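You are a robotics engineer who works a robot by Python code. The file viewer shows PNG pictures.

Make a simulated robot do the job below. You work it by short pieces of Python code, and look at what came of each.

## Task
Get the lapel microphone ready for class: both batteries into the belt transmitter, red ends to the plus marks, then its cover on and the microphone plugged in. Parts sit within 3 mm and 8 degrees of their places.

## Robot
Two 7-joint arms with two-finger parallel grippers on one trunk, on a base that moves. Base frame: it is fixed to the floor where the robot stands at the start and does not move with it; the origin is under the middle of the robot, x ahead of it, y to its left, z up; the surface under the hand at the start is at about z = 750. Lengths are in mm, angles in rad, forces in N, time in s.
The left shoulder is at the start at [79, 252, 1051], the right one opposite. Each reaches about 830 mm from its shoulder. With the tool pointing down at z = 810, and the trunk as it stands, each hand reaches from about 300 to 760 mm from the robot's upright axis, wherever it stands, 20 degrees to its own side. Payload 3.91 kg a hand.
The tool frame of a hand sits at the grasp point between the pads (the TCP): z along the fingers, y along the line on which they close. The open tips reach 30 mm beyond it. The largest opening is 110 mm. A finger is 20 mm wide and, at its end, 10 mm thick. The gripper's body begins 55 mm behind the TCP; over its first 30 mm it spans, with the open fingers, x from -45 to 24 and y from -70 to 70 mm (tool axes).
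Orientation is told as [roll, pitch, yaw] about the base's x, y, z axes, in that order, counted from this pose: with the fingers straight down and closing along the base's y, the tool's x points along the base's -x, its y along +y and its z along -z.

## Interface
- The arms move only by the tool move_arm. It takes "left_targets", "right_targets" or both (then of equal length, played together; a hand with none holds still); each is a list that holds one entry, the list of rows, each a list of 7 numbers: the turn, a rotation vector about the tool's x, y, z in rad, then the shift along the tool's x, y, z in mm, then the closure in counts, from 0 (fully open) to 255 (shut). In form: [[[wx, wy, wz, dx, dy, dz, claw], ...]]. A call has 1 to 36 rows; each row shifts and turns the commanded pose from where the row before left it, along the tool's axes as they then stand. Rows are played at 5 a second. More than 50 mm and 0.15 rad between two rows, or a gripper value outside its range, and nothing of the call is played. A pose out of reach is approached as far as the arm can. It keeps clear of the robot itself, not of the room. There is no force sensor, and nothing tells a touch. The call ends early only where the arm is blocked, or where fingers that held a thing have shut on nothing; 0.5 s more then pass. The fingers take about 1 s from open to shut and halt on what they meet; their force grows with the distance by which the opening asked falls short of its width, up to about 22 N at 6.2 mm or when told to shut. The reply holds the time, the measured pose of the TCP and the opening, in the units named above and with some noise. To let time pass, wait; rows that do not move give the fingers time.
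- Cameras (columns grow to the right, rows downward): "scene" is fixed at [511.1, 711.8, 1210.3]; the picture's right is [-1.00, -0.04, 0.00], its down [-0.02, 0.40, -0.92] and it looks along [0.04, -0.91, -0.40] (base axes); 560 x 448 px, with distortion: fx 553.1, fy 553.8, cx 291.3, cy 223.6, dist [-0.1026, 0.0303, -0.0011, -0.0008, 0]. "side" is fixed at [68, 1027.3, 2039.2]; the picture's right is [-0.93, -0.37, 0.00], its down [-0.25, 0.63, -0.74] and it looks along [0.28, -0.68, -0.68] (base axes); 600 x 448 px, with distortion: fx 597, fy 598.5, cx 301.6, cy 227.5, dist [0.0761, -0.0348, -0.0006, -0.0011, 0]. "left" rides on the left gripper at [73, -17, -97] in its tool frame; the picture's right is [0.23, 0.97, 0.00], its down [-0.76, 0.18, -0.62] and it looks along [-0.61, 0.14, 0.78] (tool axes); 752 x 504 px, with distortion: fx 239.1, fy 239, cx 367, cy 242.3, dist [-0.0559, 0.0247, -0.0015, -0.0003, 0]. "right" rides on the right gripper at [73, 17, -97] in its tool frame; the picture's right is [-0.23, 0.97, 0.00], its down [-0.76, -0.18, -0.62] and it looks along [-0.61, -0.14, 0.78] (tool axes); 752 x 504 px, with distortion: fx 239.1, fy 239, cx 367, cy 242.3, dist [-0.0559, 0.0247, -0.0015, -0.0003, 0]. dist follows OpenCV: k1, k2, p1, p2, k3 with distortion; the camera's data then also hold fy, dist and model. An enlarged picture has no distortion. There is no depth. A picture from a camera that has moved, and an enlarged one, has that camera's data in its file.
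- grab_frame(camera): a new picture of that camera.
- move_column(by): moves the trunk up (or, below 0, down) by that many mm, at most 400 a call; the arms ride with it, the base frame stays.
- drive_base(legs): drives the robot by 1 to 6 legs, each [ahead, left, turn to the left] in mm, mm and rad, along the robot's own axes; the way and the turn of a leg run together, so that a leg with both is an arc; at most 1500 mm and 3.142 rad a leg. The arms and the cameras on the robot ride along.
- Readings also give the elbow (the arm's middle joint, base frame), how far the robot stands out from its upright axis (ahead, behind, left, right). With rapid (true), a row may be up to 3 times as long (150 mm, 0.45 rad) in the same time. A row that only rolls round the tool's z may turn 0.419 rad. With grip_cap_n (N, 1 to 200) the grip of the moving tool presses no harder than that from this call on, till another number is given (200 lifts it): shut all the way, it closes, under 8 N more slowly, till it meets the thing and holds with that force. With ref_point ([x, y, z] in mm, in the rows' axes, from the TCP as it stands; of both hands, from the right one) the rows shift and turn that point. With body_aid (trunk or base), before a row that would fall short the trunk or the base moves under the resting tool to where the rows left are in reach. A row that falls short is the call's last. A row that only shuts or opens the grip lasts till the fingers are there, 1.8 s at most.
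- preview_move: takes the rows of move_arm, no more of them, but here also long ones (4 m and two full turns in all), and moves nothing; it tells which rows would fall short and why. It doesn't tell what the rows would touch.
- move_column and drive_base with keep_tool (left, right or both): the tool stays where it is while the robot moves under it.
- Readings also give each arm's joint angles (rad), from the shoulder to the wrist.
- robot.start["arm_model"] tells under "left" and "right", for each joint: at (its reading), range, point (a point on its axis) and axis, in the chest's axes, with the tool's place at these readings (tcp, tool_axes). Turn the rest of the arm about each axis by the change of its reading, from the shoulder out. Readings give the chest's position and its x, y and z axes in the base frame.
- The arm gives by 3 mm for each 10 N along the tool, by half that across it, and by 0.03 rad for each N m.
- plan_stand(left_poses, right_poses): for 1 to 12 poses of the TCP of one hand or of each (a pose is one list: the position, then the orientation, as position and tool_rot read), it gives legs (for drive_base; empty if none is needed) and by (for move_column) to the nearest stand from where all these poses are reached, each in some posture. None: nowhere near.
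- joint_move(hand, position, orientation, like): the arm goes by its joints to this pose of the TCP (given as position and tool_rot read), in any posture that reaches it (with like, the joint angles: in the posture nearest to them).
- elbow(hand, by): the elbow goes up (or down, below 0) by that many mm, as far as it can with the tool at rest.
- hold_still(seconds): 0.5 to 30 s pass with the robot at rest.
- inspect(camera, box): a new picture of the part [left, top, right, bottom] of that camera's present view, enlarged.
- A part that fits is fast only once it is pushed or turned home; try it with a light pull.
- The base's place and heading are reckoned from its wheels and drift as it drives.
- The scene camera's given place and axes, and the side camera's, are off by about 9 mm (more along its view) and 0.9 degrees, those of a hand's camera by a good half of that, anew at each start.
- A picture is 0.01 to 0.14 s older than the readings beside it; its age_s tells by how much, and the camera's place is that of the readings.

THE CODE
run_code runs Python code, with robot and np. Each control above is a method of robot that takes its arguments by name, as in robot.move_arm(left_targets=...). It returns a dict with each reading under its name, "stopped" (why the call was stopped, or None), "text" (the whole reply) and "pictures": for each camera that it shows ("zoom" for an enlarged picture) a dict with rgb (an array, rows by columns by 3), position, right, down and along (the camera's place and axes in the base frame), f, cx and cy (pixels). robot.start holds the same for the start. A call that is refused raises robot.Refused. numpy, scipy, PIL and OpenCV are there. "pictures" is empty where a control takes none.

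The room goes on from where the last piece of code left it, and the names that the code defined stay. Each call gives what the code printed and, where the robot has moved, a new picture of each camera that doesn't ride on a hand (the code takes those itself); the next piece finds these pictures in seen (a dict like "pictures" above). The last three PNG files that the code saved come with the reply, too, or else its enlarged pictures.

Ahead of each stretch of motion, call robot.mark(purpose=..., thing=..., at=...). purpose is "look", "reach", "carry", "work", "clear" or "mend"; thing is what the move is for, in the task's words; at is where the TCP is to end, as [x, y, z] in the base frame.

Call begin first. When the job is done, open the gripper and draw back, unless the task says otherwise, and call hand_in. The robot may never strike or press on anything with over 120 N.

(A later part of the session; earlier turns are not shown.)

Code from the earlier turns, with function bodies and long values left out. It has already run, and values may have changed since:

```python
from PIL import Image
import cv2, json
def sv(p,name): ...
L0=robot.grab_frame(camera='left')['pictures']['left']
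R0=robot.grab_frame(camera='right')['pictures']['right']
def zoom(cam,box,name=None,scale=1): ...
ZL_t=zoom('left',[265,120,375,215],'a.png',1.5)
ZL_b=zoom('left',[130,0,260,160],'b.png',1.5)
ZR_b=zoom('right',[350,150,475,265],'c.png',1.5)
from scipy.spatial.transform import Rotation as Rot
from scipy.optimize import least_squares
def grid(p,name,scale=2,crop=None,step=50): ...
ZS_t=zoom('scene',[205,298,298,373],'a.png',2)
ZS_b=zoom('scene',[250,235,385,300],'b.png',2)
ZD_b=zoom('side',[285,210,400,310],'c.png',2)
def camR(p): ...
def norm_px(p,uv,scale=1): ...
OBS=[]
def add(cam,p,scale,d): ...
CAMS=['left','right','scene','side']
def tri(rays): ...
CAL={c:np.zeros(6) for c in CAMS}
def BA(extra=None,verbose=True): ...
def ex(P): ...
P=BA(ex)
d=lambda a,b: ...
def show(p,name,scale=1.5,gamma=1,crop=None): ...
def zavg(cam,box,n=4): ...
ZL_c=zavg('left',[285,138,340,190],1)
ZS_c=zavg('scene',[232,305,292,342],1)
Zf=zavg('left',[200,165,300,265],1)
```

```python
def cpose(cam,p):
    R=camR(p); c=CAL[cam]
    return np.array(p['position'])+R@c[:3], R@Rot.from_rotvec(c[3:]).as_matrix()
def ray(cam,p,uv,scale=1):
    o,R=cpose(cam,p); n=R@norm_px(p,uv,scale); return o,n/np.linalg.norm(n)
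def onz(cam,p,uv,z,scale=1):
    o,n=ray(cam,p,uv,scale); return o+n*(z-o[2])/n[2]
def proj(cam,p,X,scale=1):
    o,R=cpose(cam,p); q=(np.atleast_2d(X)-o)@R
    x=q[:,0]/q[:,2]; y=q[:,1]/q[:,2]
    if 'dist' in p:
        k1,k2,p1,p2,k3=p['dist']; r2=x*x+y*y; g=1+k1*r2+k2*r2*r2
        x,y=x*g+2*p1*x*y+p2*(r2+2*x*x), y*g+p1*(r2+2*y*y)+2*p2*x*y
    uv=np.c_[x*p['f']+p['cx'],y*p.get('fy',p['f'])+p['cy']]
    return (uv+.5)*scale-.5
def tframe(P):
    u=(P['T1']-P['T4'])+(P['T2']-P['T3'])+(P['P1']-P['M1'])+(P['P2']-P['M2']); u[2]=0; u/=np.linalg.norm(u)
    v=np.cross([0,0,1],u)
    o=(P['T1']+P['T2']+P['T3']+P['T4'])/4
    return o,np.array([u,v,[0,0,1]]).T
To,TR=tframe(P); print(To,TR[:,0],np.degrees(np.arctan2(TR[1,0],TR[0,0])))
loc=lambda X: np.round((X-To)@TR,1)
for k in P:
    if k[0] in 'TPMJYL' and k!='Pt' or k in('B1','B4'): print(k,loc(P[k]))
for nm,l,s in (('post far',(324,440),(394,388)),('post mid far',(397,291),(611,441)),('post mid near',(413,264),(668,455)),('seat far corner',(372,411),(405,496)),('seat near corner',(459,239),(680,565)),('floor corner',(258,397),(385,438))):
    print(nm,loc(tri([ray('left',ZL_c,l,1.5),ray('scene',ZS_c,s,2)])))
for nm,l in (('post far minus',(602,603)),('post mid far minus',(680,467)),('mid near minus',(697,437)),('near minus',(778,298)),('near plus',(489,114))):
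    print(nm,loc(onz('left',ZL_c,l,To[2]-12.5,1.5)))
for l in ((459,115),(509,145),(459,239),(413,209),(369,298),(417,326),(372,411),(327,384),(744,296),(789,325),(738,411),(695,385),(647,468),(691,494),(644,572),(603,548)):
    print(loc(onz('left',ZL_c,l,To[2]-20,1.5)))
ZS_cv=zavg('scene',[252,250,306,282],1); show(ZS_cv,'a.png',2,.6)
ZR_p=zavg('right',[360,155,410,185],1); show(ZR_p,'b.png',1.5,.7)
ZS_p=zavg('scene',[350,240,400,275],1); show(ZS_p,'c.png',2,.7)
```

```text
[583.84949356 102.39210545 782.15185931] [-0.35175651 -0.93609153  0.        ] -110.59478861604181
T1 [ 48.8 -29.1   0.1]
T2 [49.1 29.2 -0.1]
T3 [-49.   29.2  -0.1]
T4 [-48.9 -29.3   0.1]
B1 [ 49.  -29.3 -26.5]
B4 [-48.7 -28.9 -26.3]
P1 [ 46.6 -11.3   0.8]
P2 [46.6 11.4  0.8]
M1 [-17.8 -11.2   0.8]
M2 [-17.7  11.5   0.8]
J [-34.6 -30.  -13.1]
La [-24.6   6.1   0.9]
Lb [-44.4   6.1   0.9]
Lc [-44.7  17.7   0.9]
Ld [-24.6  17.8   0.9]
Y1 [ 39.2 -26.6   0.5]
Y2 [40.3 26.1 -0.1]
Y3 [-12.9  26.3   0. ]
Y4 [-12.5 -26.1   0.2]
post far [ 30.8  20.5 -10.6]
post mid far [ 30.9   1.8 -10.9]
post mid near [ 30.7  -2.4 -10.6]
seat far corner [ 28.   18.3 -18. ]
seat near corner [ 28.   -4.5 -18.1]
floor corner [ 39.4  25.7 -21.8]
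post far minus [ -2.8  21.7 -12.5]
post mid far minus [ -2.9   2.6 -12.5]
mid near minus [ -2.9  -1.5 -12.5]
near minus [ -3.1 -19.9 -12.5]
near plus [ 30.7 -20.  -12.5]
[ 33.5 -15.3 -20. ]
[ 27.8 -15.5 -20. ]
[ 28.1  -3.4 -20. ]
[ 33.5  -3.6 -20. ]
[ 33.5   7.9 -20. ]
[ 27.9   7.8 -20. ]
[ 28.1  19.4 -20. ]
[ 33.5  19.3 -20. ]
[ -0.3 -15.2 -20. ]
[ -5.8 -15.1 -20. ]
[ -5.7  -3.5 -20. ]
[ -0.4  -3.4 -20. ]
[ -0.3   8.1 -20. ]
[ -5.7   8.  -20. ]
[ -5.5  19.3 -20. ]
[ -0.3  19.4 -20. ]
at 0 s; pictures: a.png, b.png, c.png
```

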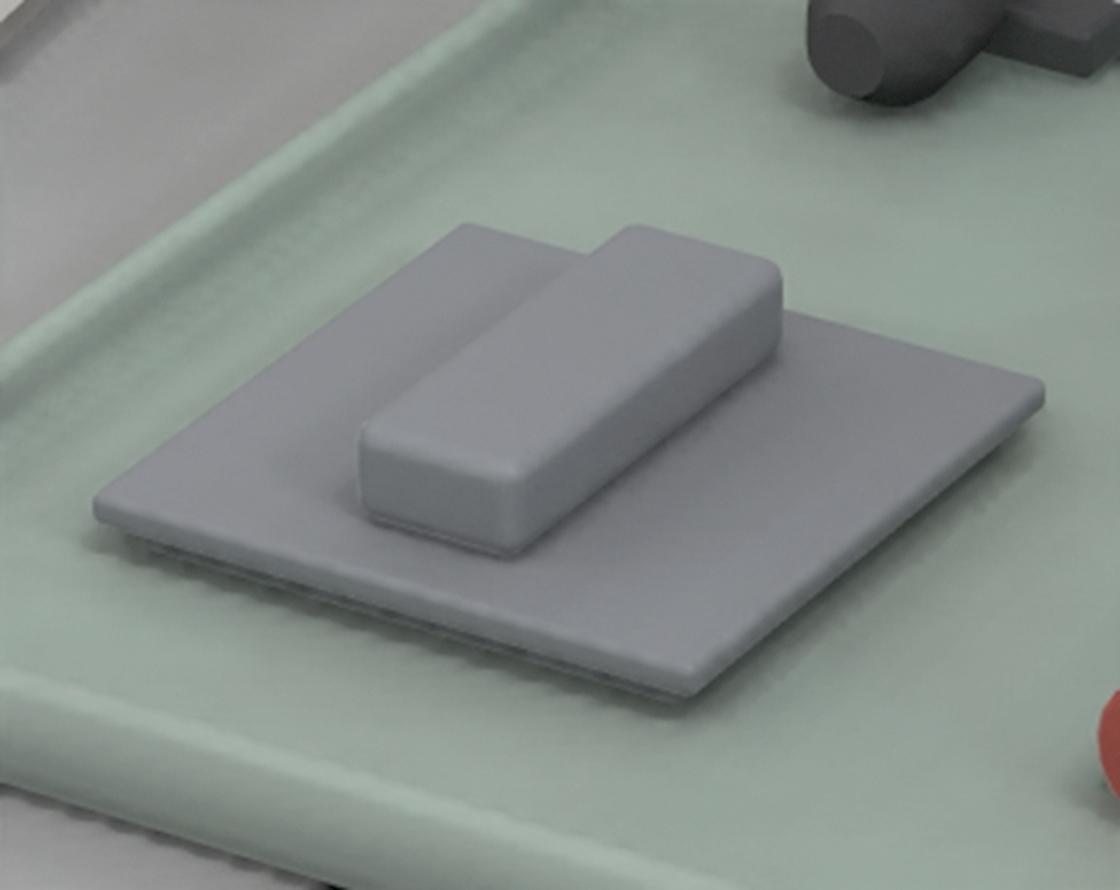

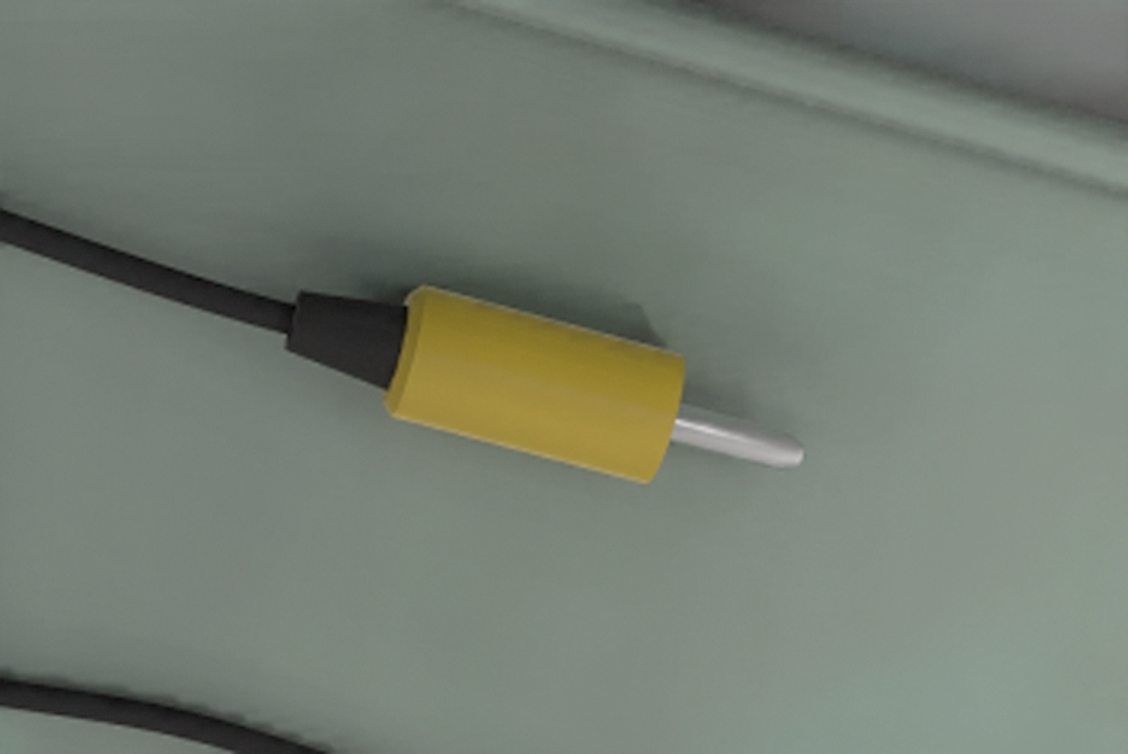

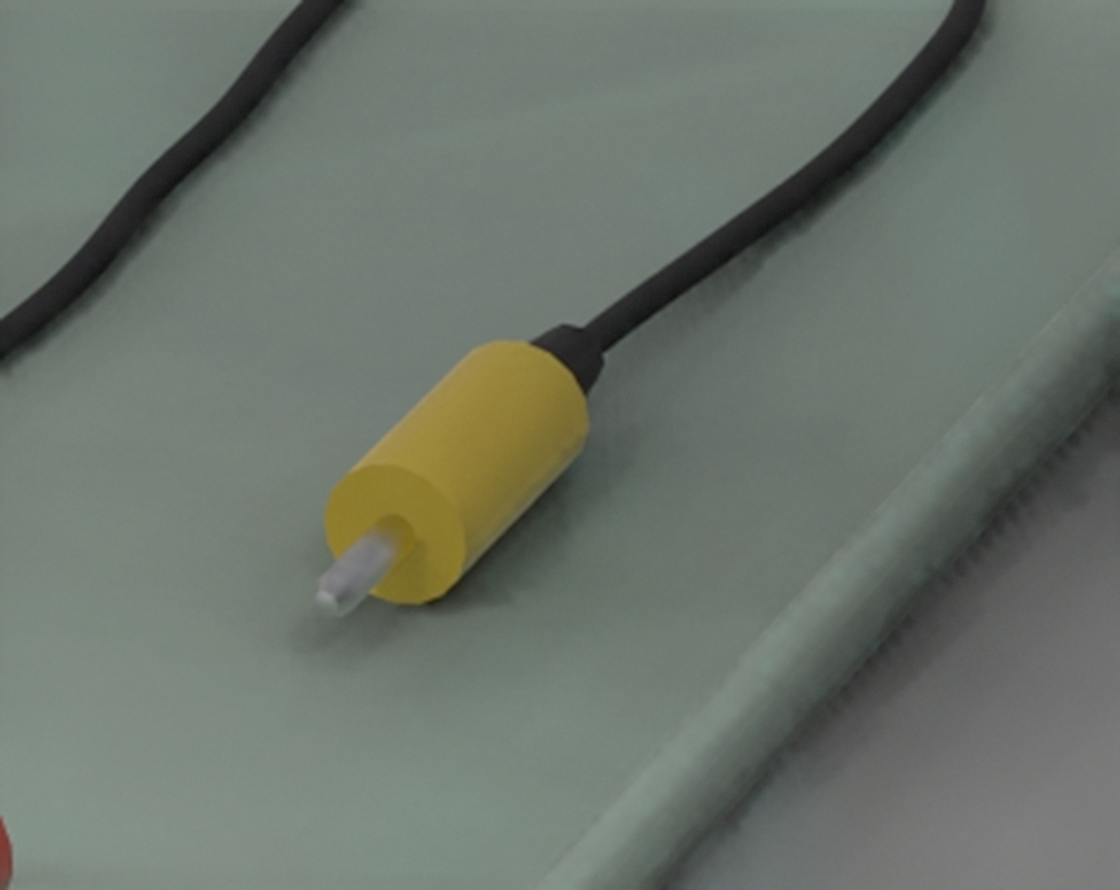

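```python
ZL_b2=zavg('left',[155,10,228,100],1); ZR_b2=zavg('right',[410,178,462,226],1); ZS_b2=zavg('scene',[298,258,358,298],1); ZD_b2=zavg('side',[295,262,332,295],1)
def cyl_pts(a,b,r,n=48):
    ax=(b-a)/np.linalg.norm(b-a); e1=np.cross(ax,[0,0,1.]); e1/=np.linalg.norm(e1); e2=np.cross(ax,e1)
    t=np.linspace(0,2*np.pi,n,endpoint=False)[:,None]; c=r*(np.cos(t)*e1+np.sin(t)*e2)
    return np.r_[a+c,b+c]
DIRS=np.array([[np.cos(t),np.sin(t)] for t in np.linspace(0,2*np.pi,72,endpoint=False)])
def batmask(p,seed):
    a=cv2.GaussianBlur(p['rgb'],(0,0),.8).astype(float)
    m=((a[...,0]-a[...,1])/(a[...,1]+1)>-0.11)&(a[...,0]>60)
    m=cv2.morphologyEx(m.astype(np.uint8),cv2.MORPH_OPEN,np.ones((5,5)))
    n,l=cv2.connectedComponents(m); return (l==l[int(seed[1]),int(seed[0])]).astype(np.uint8)
def contour(m):
    c=max(cv2.findContours(m,cv2.RETR_EXTERNAL,cv2.CHAIN_APPROX_NONE)[0],key=len)[:,0,:].astype(float); return c
def sd_hull(pts,q):
    from scipy.spatial import ConvexHull
    h=ConvexHull(pts); return (q@h.equations[:,:2].T+h.equations[:,2]).max(1)
def fitcyl(views,x0,maskf,name=None):
    def ends(x):
        d=np.array([np.cos(x[3]),np.sin(x[3]),0]); return x[:3]-d*x[4]/2,x[:3]+d*x[4]/2
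    cs=[contour(maskf(p,proj(c,p,np.array(x0[:3]))[0]))[::3] for c,p in views]
    def res(x):
        return np.concatenate([sd_hull(proj(c,p,cyl_pts(*ends(x),x[5])),q)+.5 for (c,p),q in zip(views,cs)])
    s=least_squares(res,x0,loss='soft_l1')
    if name:
        ims=[]
        for (c,p),q in zip(views,cs):
            im=p['rgb'].copy(); h=cv2.convexHull(proj(c,p,cyl_pts(*ends(s.x),s.x[5])).astype(np.float32))
            cv2.polylines(im,[(h*16).astype(np.int32)],True,(0,0,255),1,cv2.LINE_AA,4); ims.append(cv2.resize(im,(560,int(560*im.shape[0]/im.shape[1])))[:370])
        while len(ims)<4: ims.append(ims[0]*0)
        Image.fromarray(np.vstack([np.hstack(ims[:2]),np.hstack(ims[2:4])])).save(name)
    return s.x,np.sqrt(np.mean(s.fun**2))
VB=[('left',ZL_b2),('right',ZR_b2),('scene',ZS_b2),('side',ZD_b2)]
xa,e=fitcyl(VB,[464,-57,766,1.08,50,7],batmask,'a.png'); print(xa,e,np.degrees(xa[3]))
xb,e=fitcyl(VB,[503,-78,766,1.08,50,7],batmask,'b.png'); print(xb,e,np.degrees(xb[3]))
def ymask(p,seed):
    a=cv2.GaussianBlur(p['rgb'],(0,0),.8).astype(float)
    m=((a[...,0]-a[...,2])/(a[...,0]+1)>0.35)&(a[...,1]>.55*a[...,0])
    m=cv2.morphologyEx(m.astype(np.uint8),cv2.MORPH_OPEN,np.ones((3,3)))
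    n,l,st,_=cv2.connectedComponentsWithStats(m); m=(l==1+np.argmax(st[1:,4])).astype(np.uint8)
    h=cv2.convexHull(contour(m).astype(np.int32)); m[:]=0; cv2.fillConvexPoly(m,h,1); return m
ZD_p=zavg('side',[330,258,365,284],1)
VP=[('right',ZR_p),('scene',ZS_p),('side',ZD_p)]
xp,e=fitcyl(VP,[405,-145,765,1.08,26,6],ymask,'c.png'); print(xp,e,np.degrees(xp[3]), np.linalg.norm(xp[:3]-P['Pt']))
for z in (770,771,772):
  print(z,[np.round(onz('scene',ZS_cv,q,z,2),1) for q in ((357,432),(516,475),(785,265),(632,220))],[np.round(onz('right',ZR_b,q,z,1.5),1) for q in ((634,670),(654,626),(521,594),(500,640))])
```

```text
[463.387531   -50.8983846  747.63400876   1.33122607  72.94440671  14.04254126] 25.966289726388258 76.2736353628686
[501.23703206 -66.37555207 771.60094527   1.31304901  59.53342532  10.84634383] 37.21912765677768 75.2321668450107
[ 406.20208264 -142.99969099  764.01621381    1.07702598   25.59488793    6.06112503] 2.3118074944908686 61.709042945610314 26.129406499804308
770 [array([ 580.8, -101.3,  770. ]), array([567.5, -94.4, 770. ]), array([ 547.2, -132. ,  770. ]), array([ 560.3, -139.8,  770. ])] [array([583.9, -96.3, 770. ]), array([568. , -89.1, 770. ]), array([ 547.1, -125.6,  770. ]), array([ 563. , -133.9,  770. ])]
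771 [array([580.7, -99.4, 771. ]), array([567.4, -92.6, 771. ]), array([ 547.1, -130.1,  771. ]), array([ 560.2, -137.8,  771. ])] [array([582.9, -96.4, 771. ]), array([567.1, -89.2, 771. ]), array([ 546.3, -125.7,  771. ]), array([ 562.1, -133.9,  771. ])]
772 [array([580.5, -97.5, 772. ]), array([567.3, -90.7, 772. ]), array([ 547. , -128.1,  772. ]), array([ 560.1, -135.9,  772. ])] [array([582. , -96.5, 772. ]), array([566.2, -89.4, 772. ]), array([ 545.5, -125.7,  772. ]), array([ 561.3, -133.9,  772. ])]
at 0 s; pictures: a.png, b.png, c.png
```

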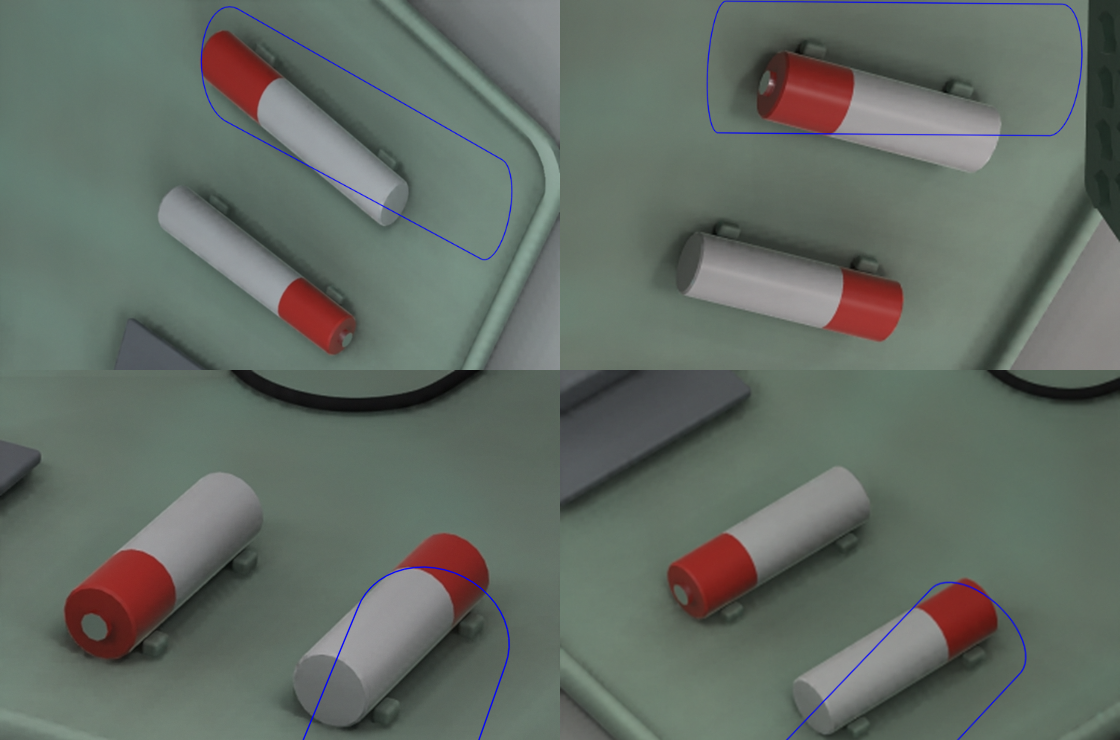

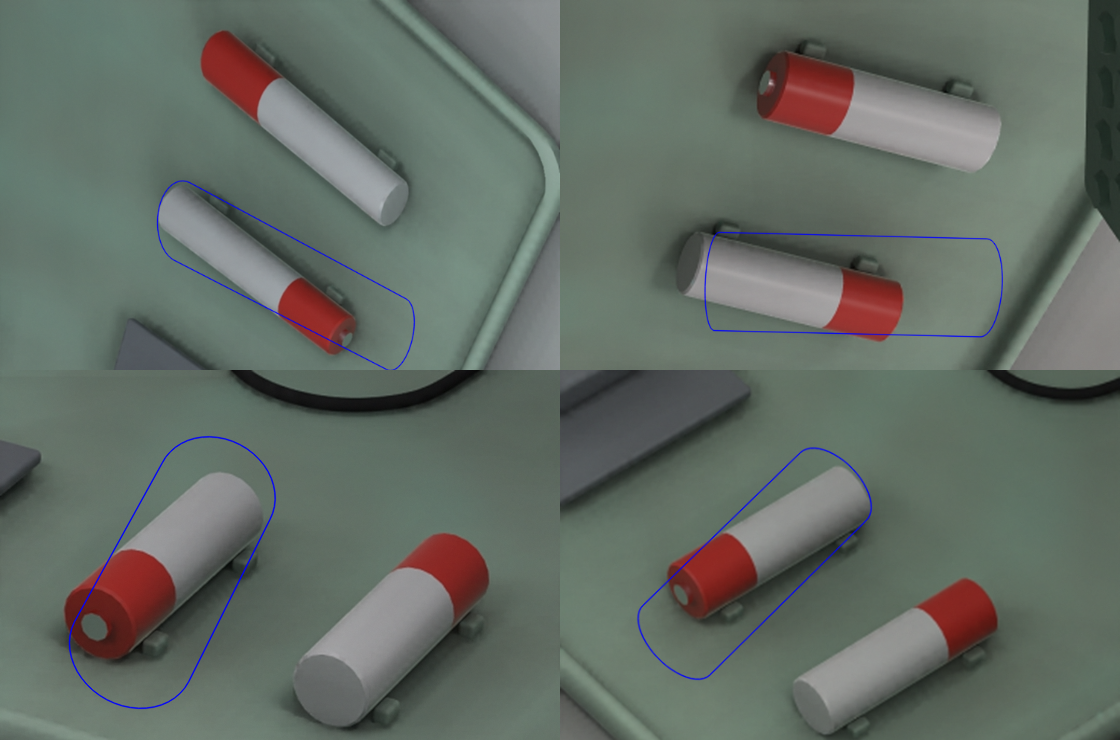

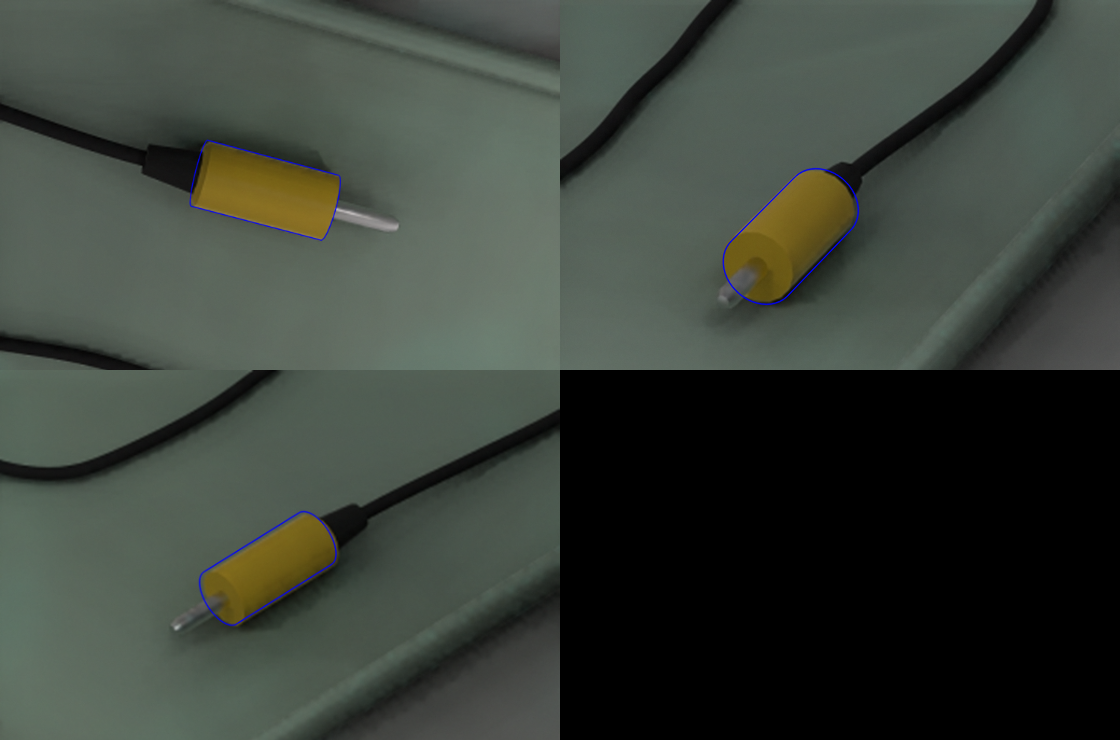

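```python
def batmask(p,seed):
    a=cv2.GaussianBlur(p['rgb'],(0,0),1).astype(float)
    ratio=(a[...,0]+a[...,2]-2*a[...,1])/(a[...,1]+1)
    bg=np.median(ratio); sx,sy=int(seed[0]),int(seed[1]); fg=np.median(ratio[sy-5:sy+5,sx-5:sx+5])
    m=(ratio>(bg+fg)/2)
    m=cv2.morphologyEx(m.astype(np.uint8),cv2.MORPH_OPEN,np.ones((5,5)))
    n,l=cv2.connectedComponents(m); m=(l==l[sy,sx]).astype(np.uint8)
    h=cv2.convexHull(contour(m).astype(np.int32)); m[:]=0; cv2.fillConvexPoly(m,h,1); return m
xa,e=fitcyl(VB,[464,-57,766,1.08,50,7],batmask,'a.png'); print(xa,e,np.degrees(xa[3]))
xb,e=fitcyl(VB,[503,-78,766,1.08,50,7],batmask,'b.png'); print(xb,e,np.degrees(xb[3]))
ZS_f=zavg('scene',[280,125,365,215],1); show(ZS_f,'c.png',2,.7)
```

```text
[463.37247893 -57.52338412 765.72075143   1.0728889   48.34847519   7.38314057] 1.6079325248587473 61.4720059630467
[503.06631577 -78.06352605 766.0672691    1.0821263   47.54028387   7.34283503] 3.2346823539273104 62.00127014420374
at 0 s; pictures: a.png, b.png, c.png
```

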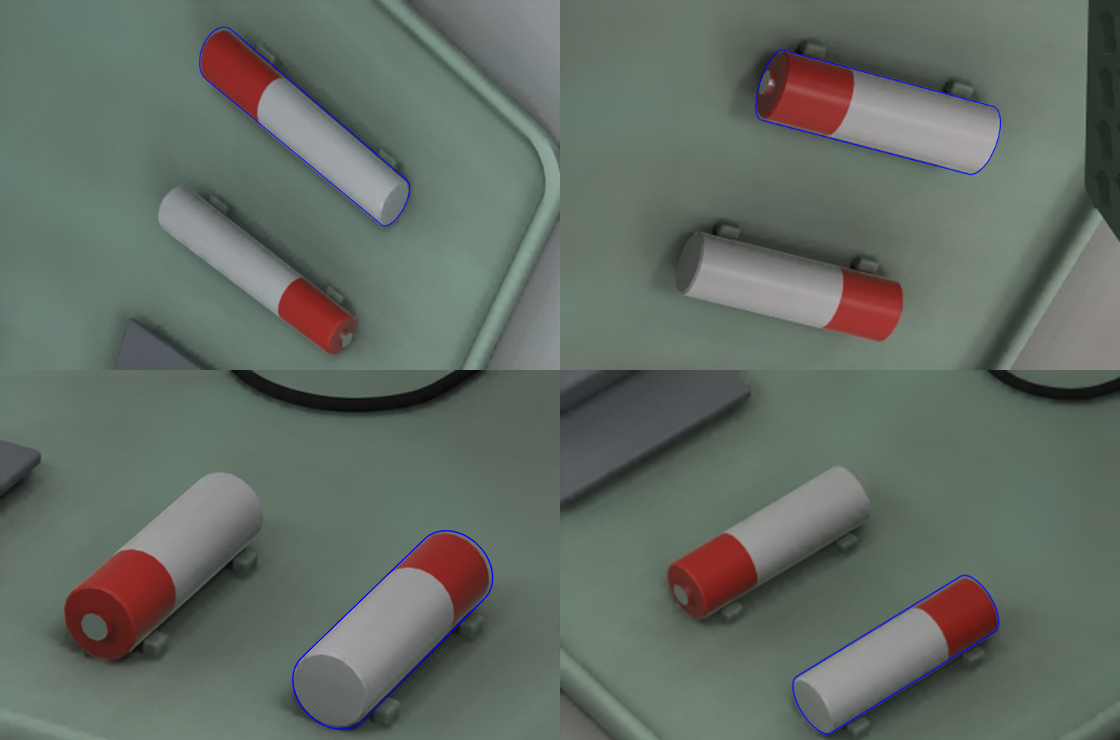

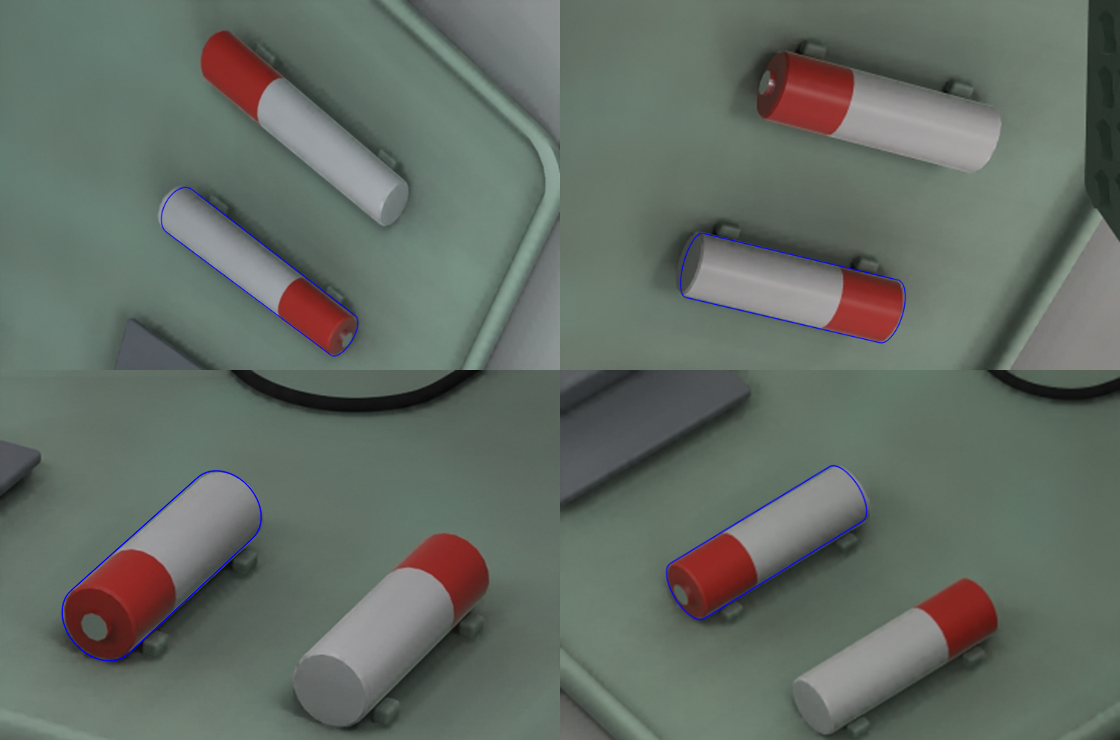

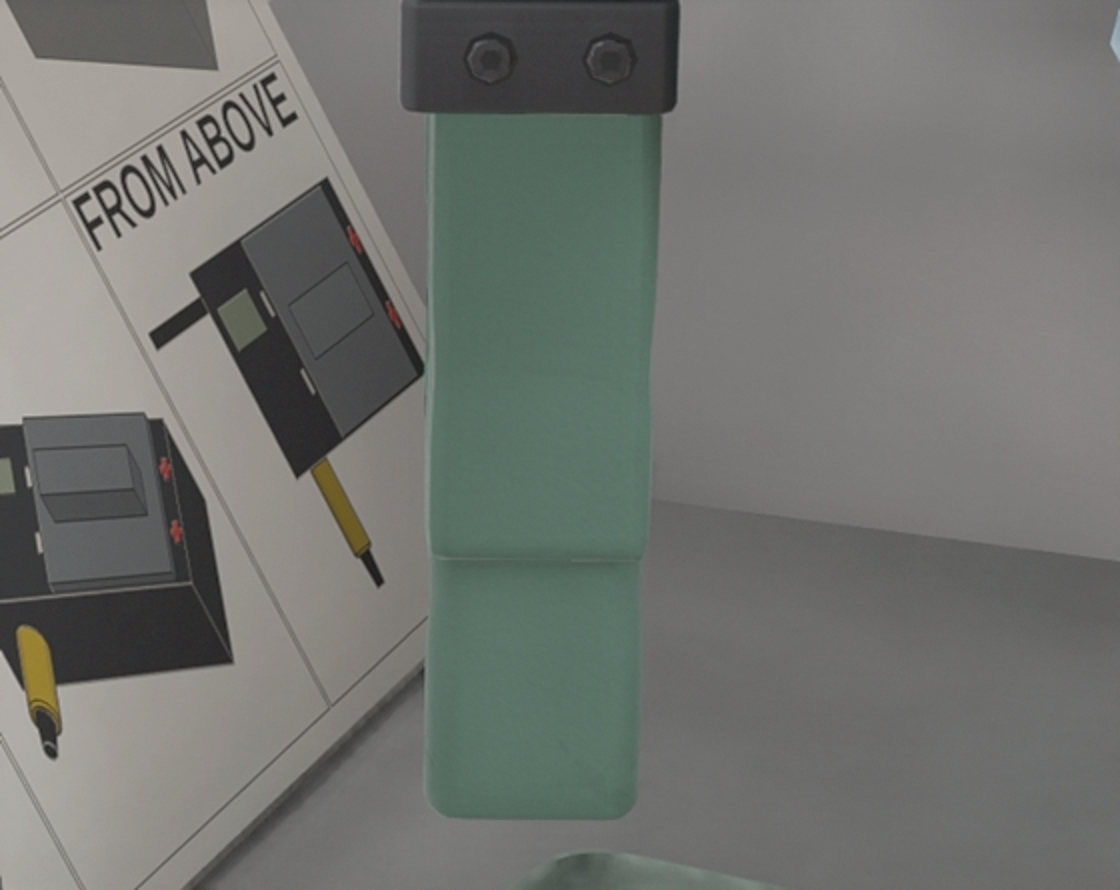

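```python
R0t=np.diag([-1.,1,-1])
def Rtool(rpy): return Rot.from_euler('xyz',rpy).as_matrix()@R0t
def rpy_of(R): return Rot.from_matrix(R@R0t.T).as_euler('xyz')
def Ryaw(deg): return Rtool([0,0,np.radians(deg)])
rs=[robot.grab_frame(camera='left') for i in range(4)]
print(rs[0].keys())
for r in rs: print(r.get('left_position'),r.get('left_tool_rot'),r['pictures']['left']['position'],r['pictures']['left']['along'])
LAST=robot.start
def pose(h): return np.array(LAST[h+'_position'],float),Rtool(LAST[h+'_tool_rot'])
def overlay(cam,p,lines,name,scale=1.5,gamma=.7,col=(255,0,255)):
    a=(255*(p['rgb']/255.)**gamma).astype(np.uint8)
    a=cv2.resize(a,None,fx=scale,fy=scale,interpolation=cv2.INTER_CUBIC)
    for L in lines:
        q=proj(cam,p,np.array(L,float),scale)
        if len(q)==1: cv2.circle(a,tuple((q[0]*16).astype(int)),48,col,1,cv2.LINE_AA,4)
        else: cv2.polylines(a,[(q*16).astype(np.int32)],False,col,1,cv2.LINE_AA,4)
    if name: Image.fromarray(a).save(name)
    return a
def finger_lines(t,R,op):
    L=[]
    for s in (-1,1):
        for y in (op/2,op/2+10):
            L.append([t+R@np.array(q) for q in ([10,s*y,5],[10,s*y,30],[-10,s*y,30],[-10,s*y,5])])
    return L
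t,R=pose('left')
Zf1=zavg('left',[225,170,290,235],1); Zf2=zavg('left',[425,210,490,275],1)
overlay('left',Zf1,finger_lines(t,R,110),'a.png'); overlay('left',Zf2,finger_lines(t,R,110),'b.png'); overlay('scene',ZS_f,finger_lines(t,R,110),'c.png',2)
```

```text
dict_keys(['stopped', 'text', 'taken', 'pictures'])
None None [ 434.6  142.3 1132.5] [ 0.6068  0.1412 -0.7822]
None None [ 434.6  142.3 1132.5] [ 0.6068  0.1412 -0.7822]
None None [ 434.6  142.3 1132.5] [ 0.6068  0.1412 -0.7822]
None None [ 434.6  142.3 1132.5] [ 0.6068  0.1412 -0.7822]
at 0 s; pictures: a.png, b.png, c.png
```

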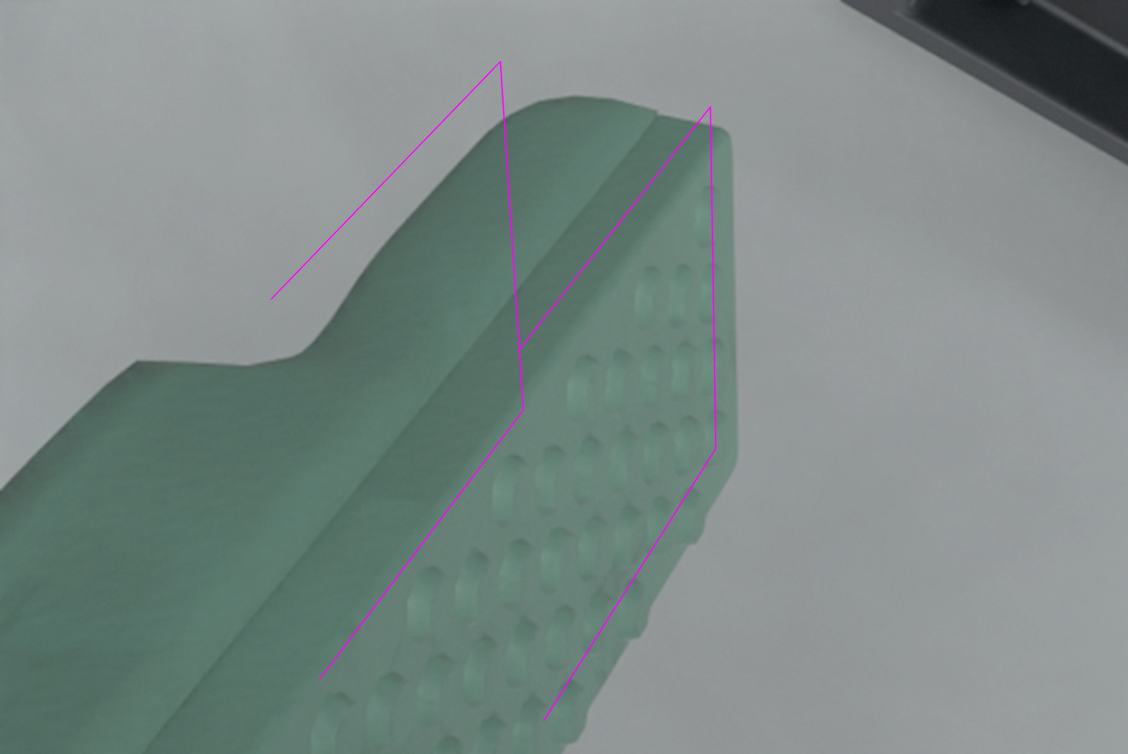

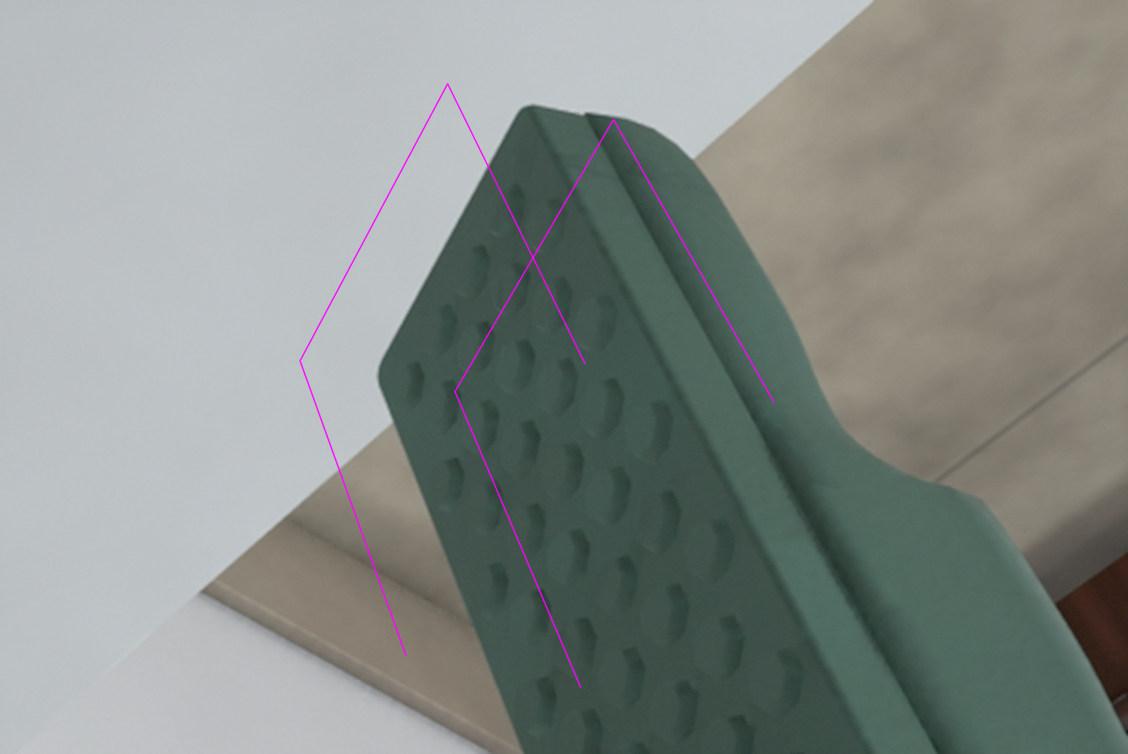

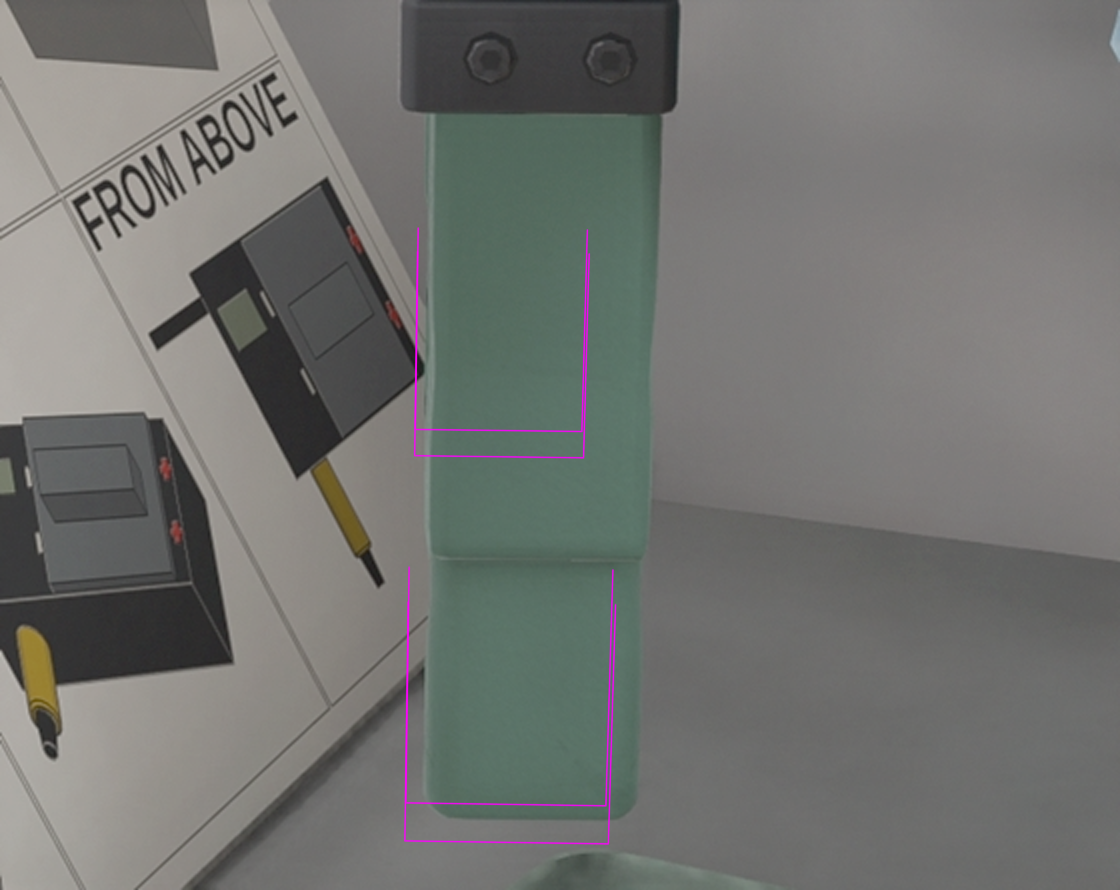

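```python
for h,p in (('left',L0),('right',R0)):
    t,R=pose(h); print(h,R.T@(p['position']-t)); print((R.T@camR(p)).T)
t,R=pose('right')
Zg1=zavg('right',[245,205,310,270],1); Zg2=zavg('right',[450,160,515,225],1)
overlay('right',Zg1,finger_lines(t,R,110),'a.png'); overlay('right',Zg2,finger_lines(t,R,110),'b.png')
ZD_f=zavg('side',[355,205,395,237],1); overlay('side',ZD_f,finger_lines(t,R,110),'c.png',2)
def rows_to(t,R,t1,R1,claw):
    w=Rot.from_matrix(R.T@R1).as_rotvec(); return list(w)+list(R.T@(np.array(t1)-t))+[claw]
t,R=pose('left'); rows=[]
for t1,y in (([503,-78,850],-118.3),([503,-78,793],-118.3),([540,0,860],-25),([590,85,815],69.4),([463,-57,793],61.7),([564,-112,797],61.7),([579,90,817],69.4)):
    rows.append(rows_to(t,R,t1,Ryaw(y),0)); t=np.array(t1);R=Ryaw(y)
r=robot.preview_move(left_targets=[rows]); print(r)
```

```text
left [ 73.27125342 -14.4465713  -97.9       ]
[[ 0.23016565  0.97315059  0.0013019 ]
 [-0.7610093   0.18082435 -0.62303082]
 [-0.60653823  0.14240954  0.78219621]]
right [ 73.59385307  16.40313876 -96.86945767]
[[-0.22563539  0.97421134 -0.00097035]
 [-0.76121445 -0.17692498 -0.62389912]
 [-0.60798128 -0.14003508  0.78150428]]
{'stopped': None, 'text': 'every row is in reach', 'every row is in reach': '', 'pictures': {}}
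at 0 s; pictures: scene, side, a.png, b.png, c.png
```

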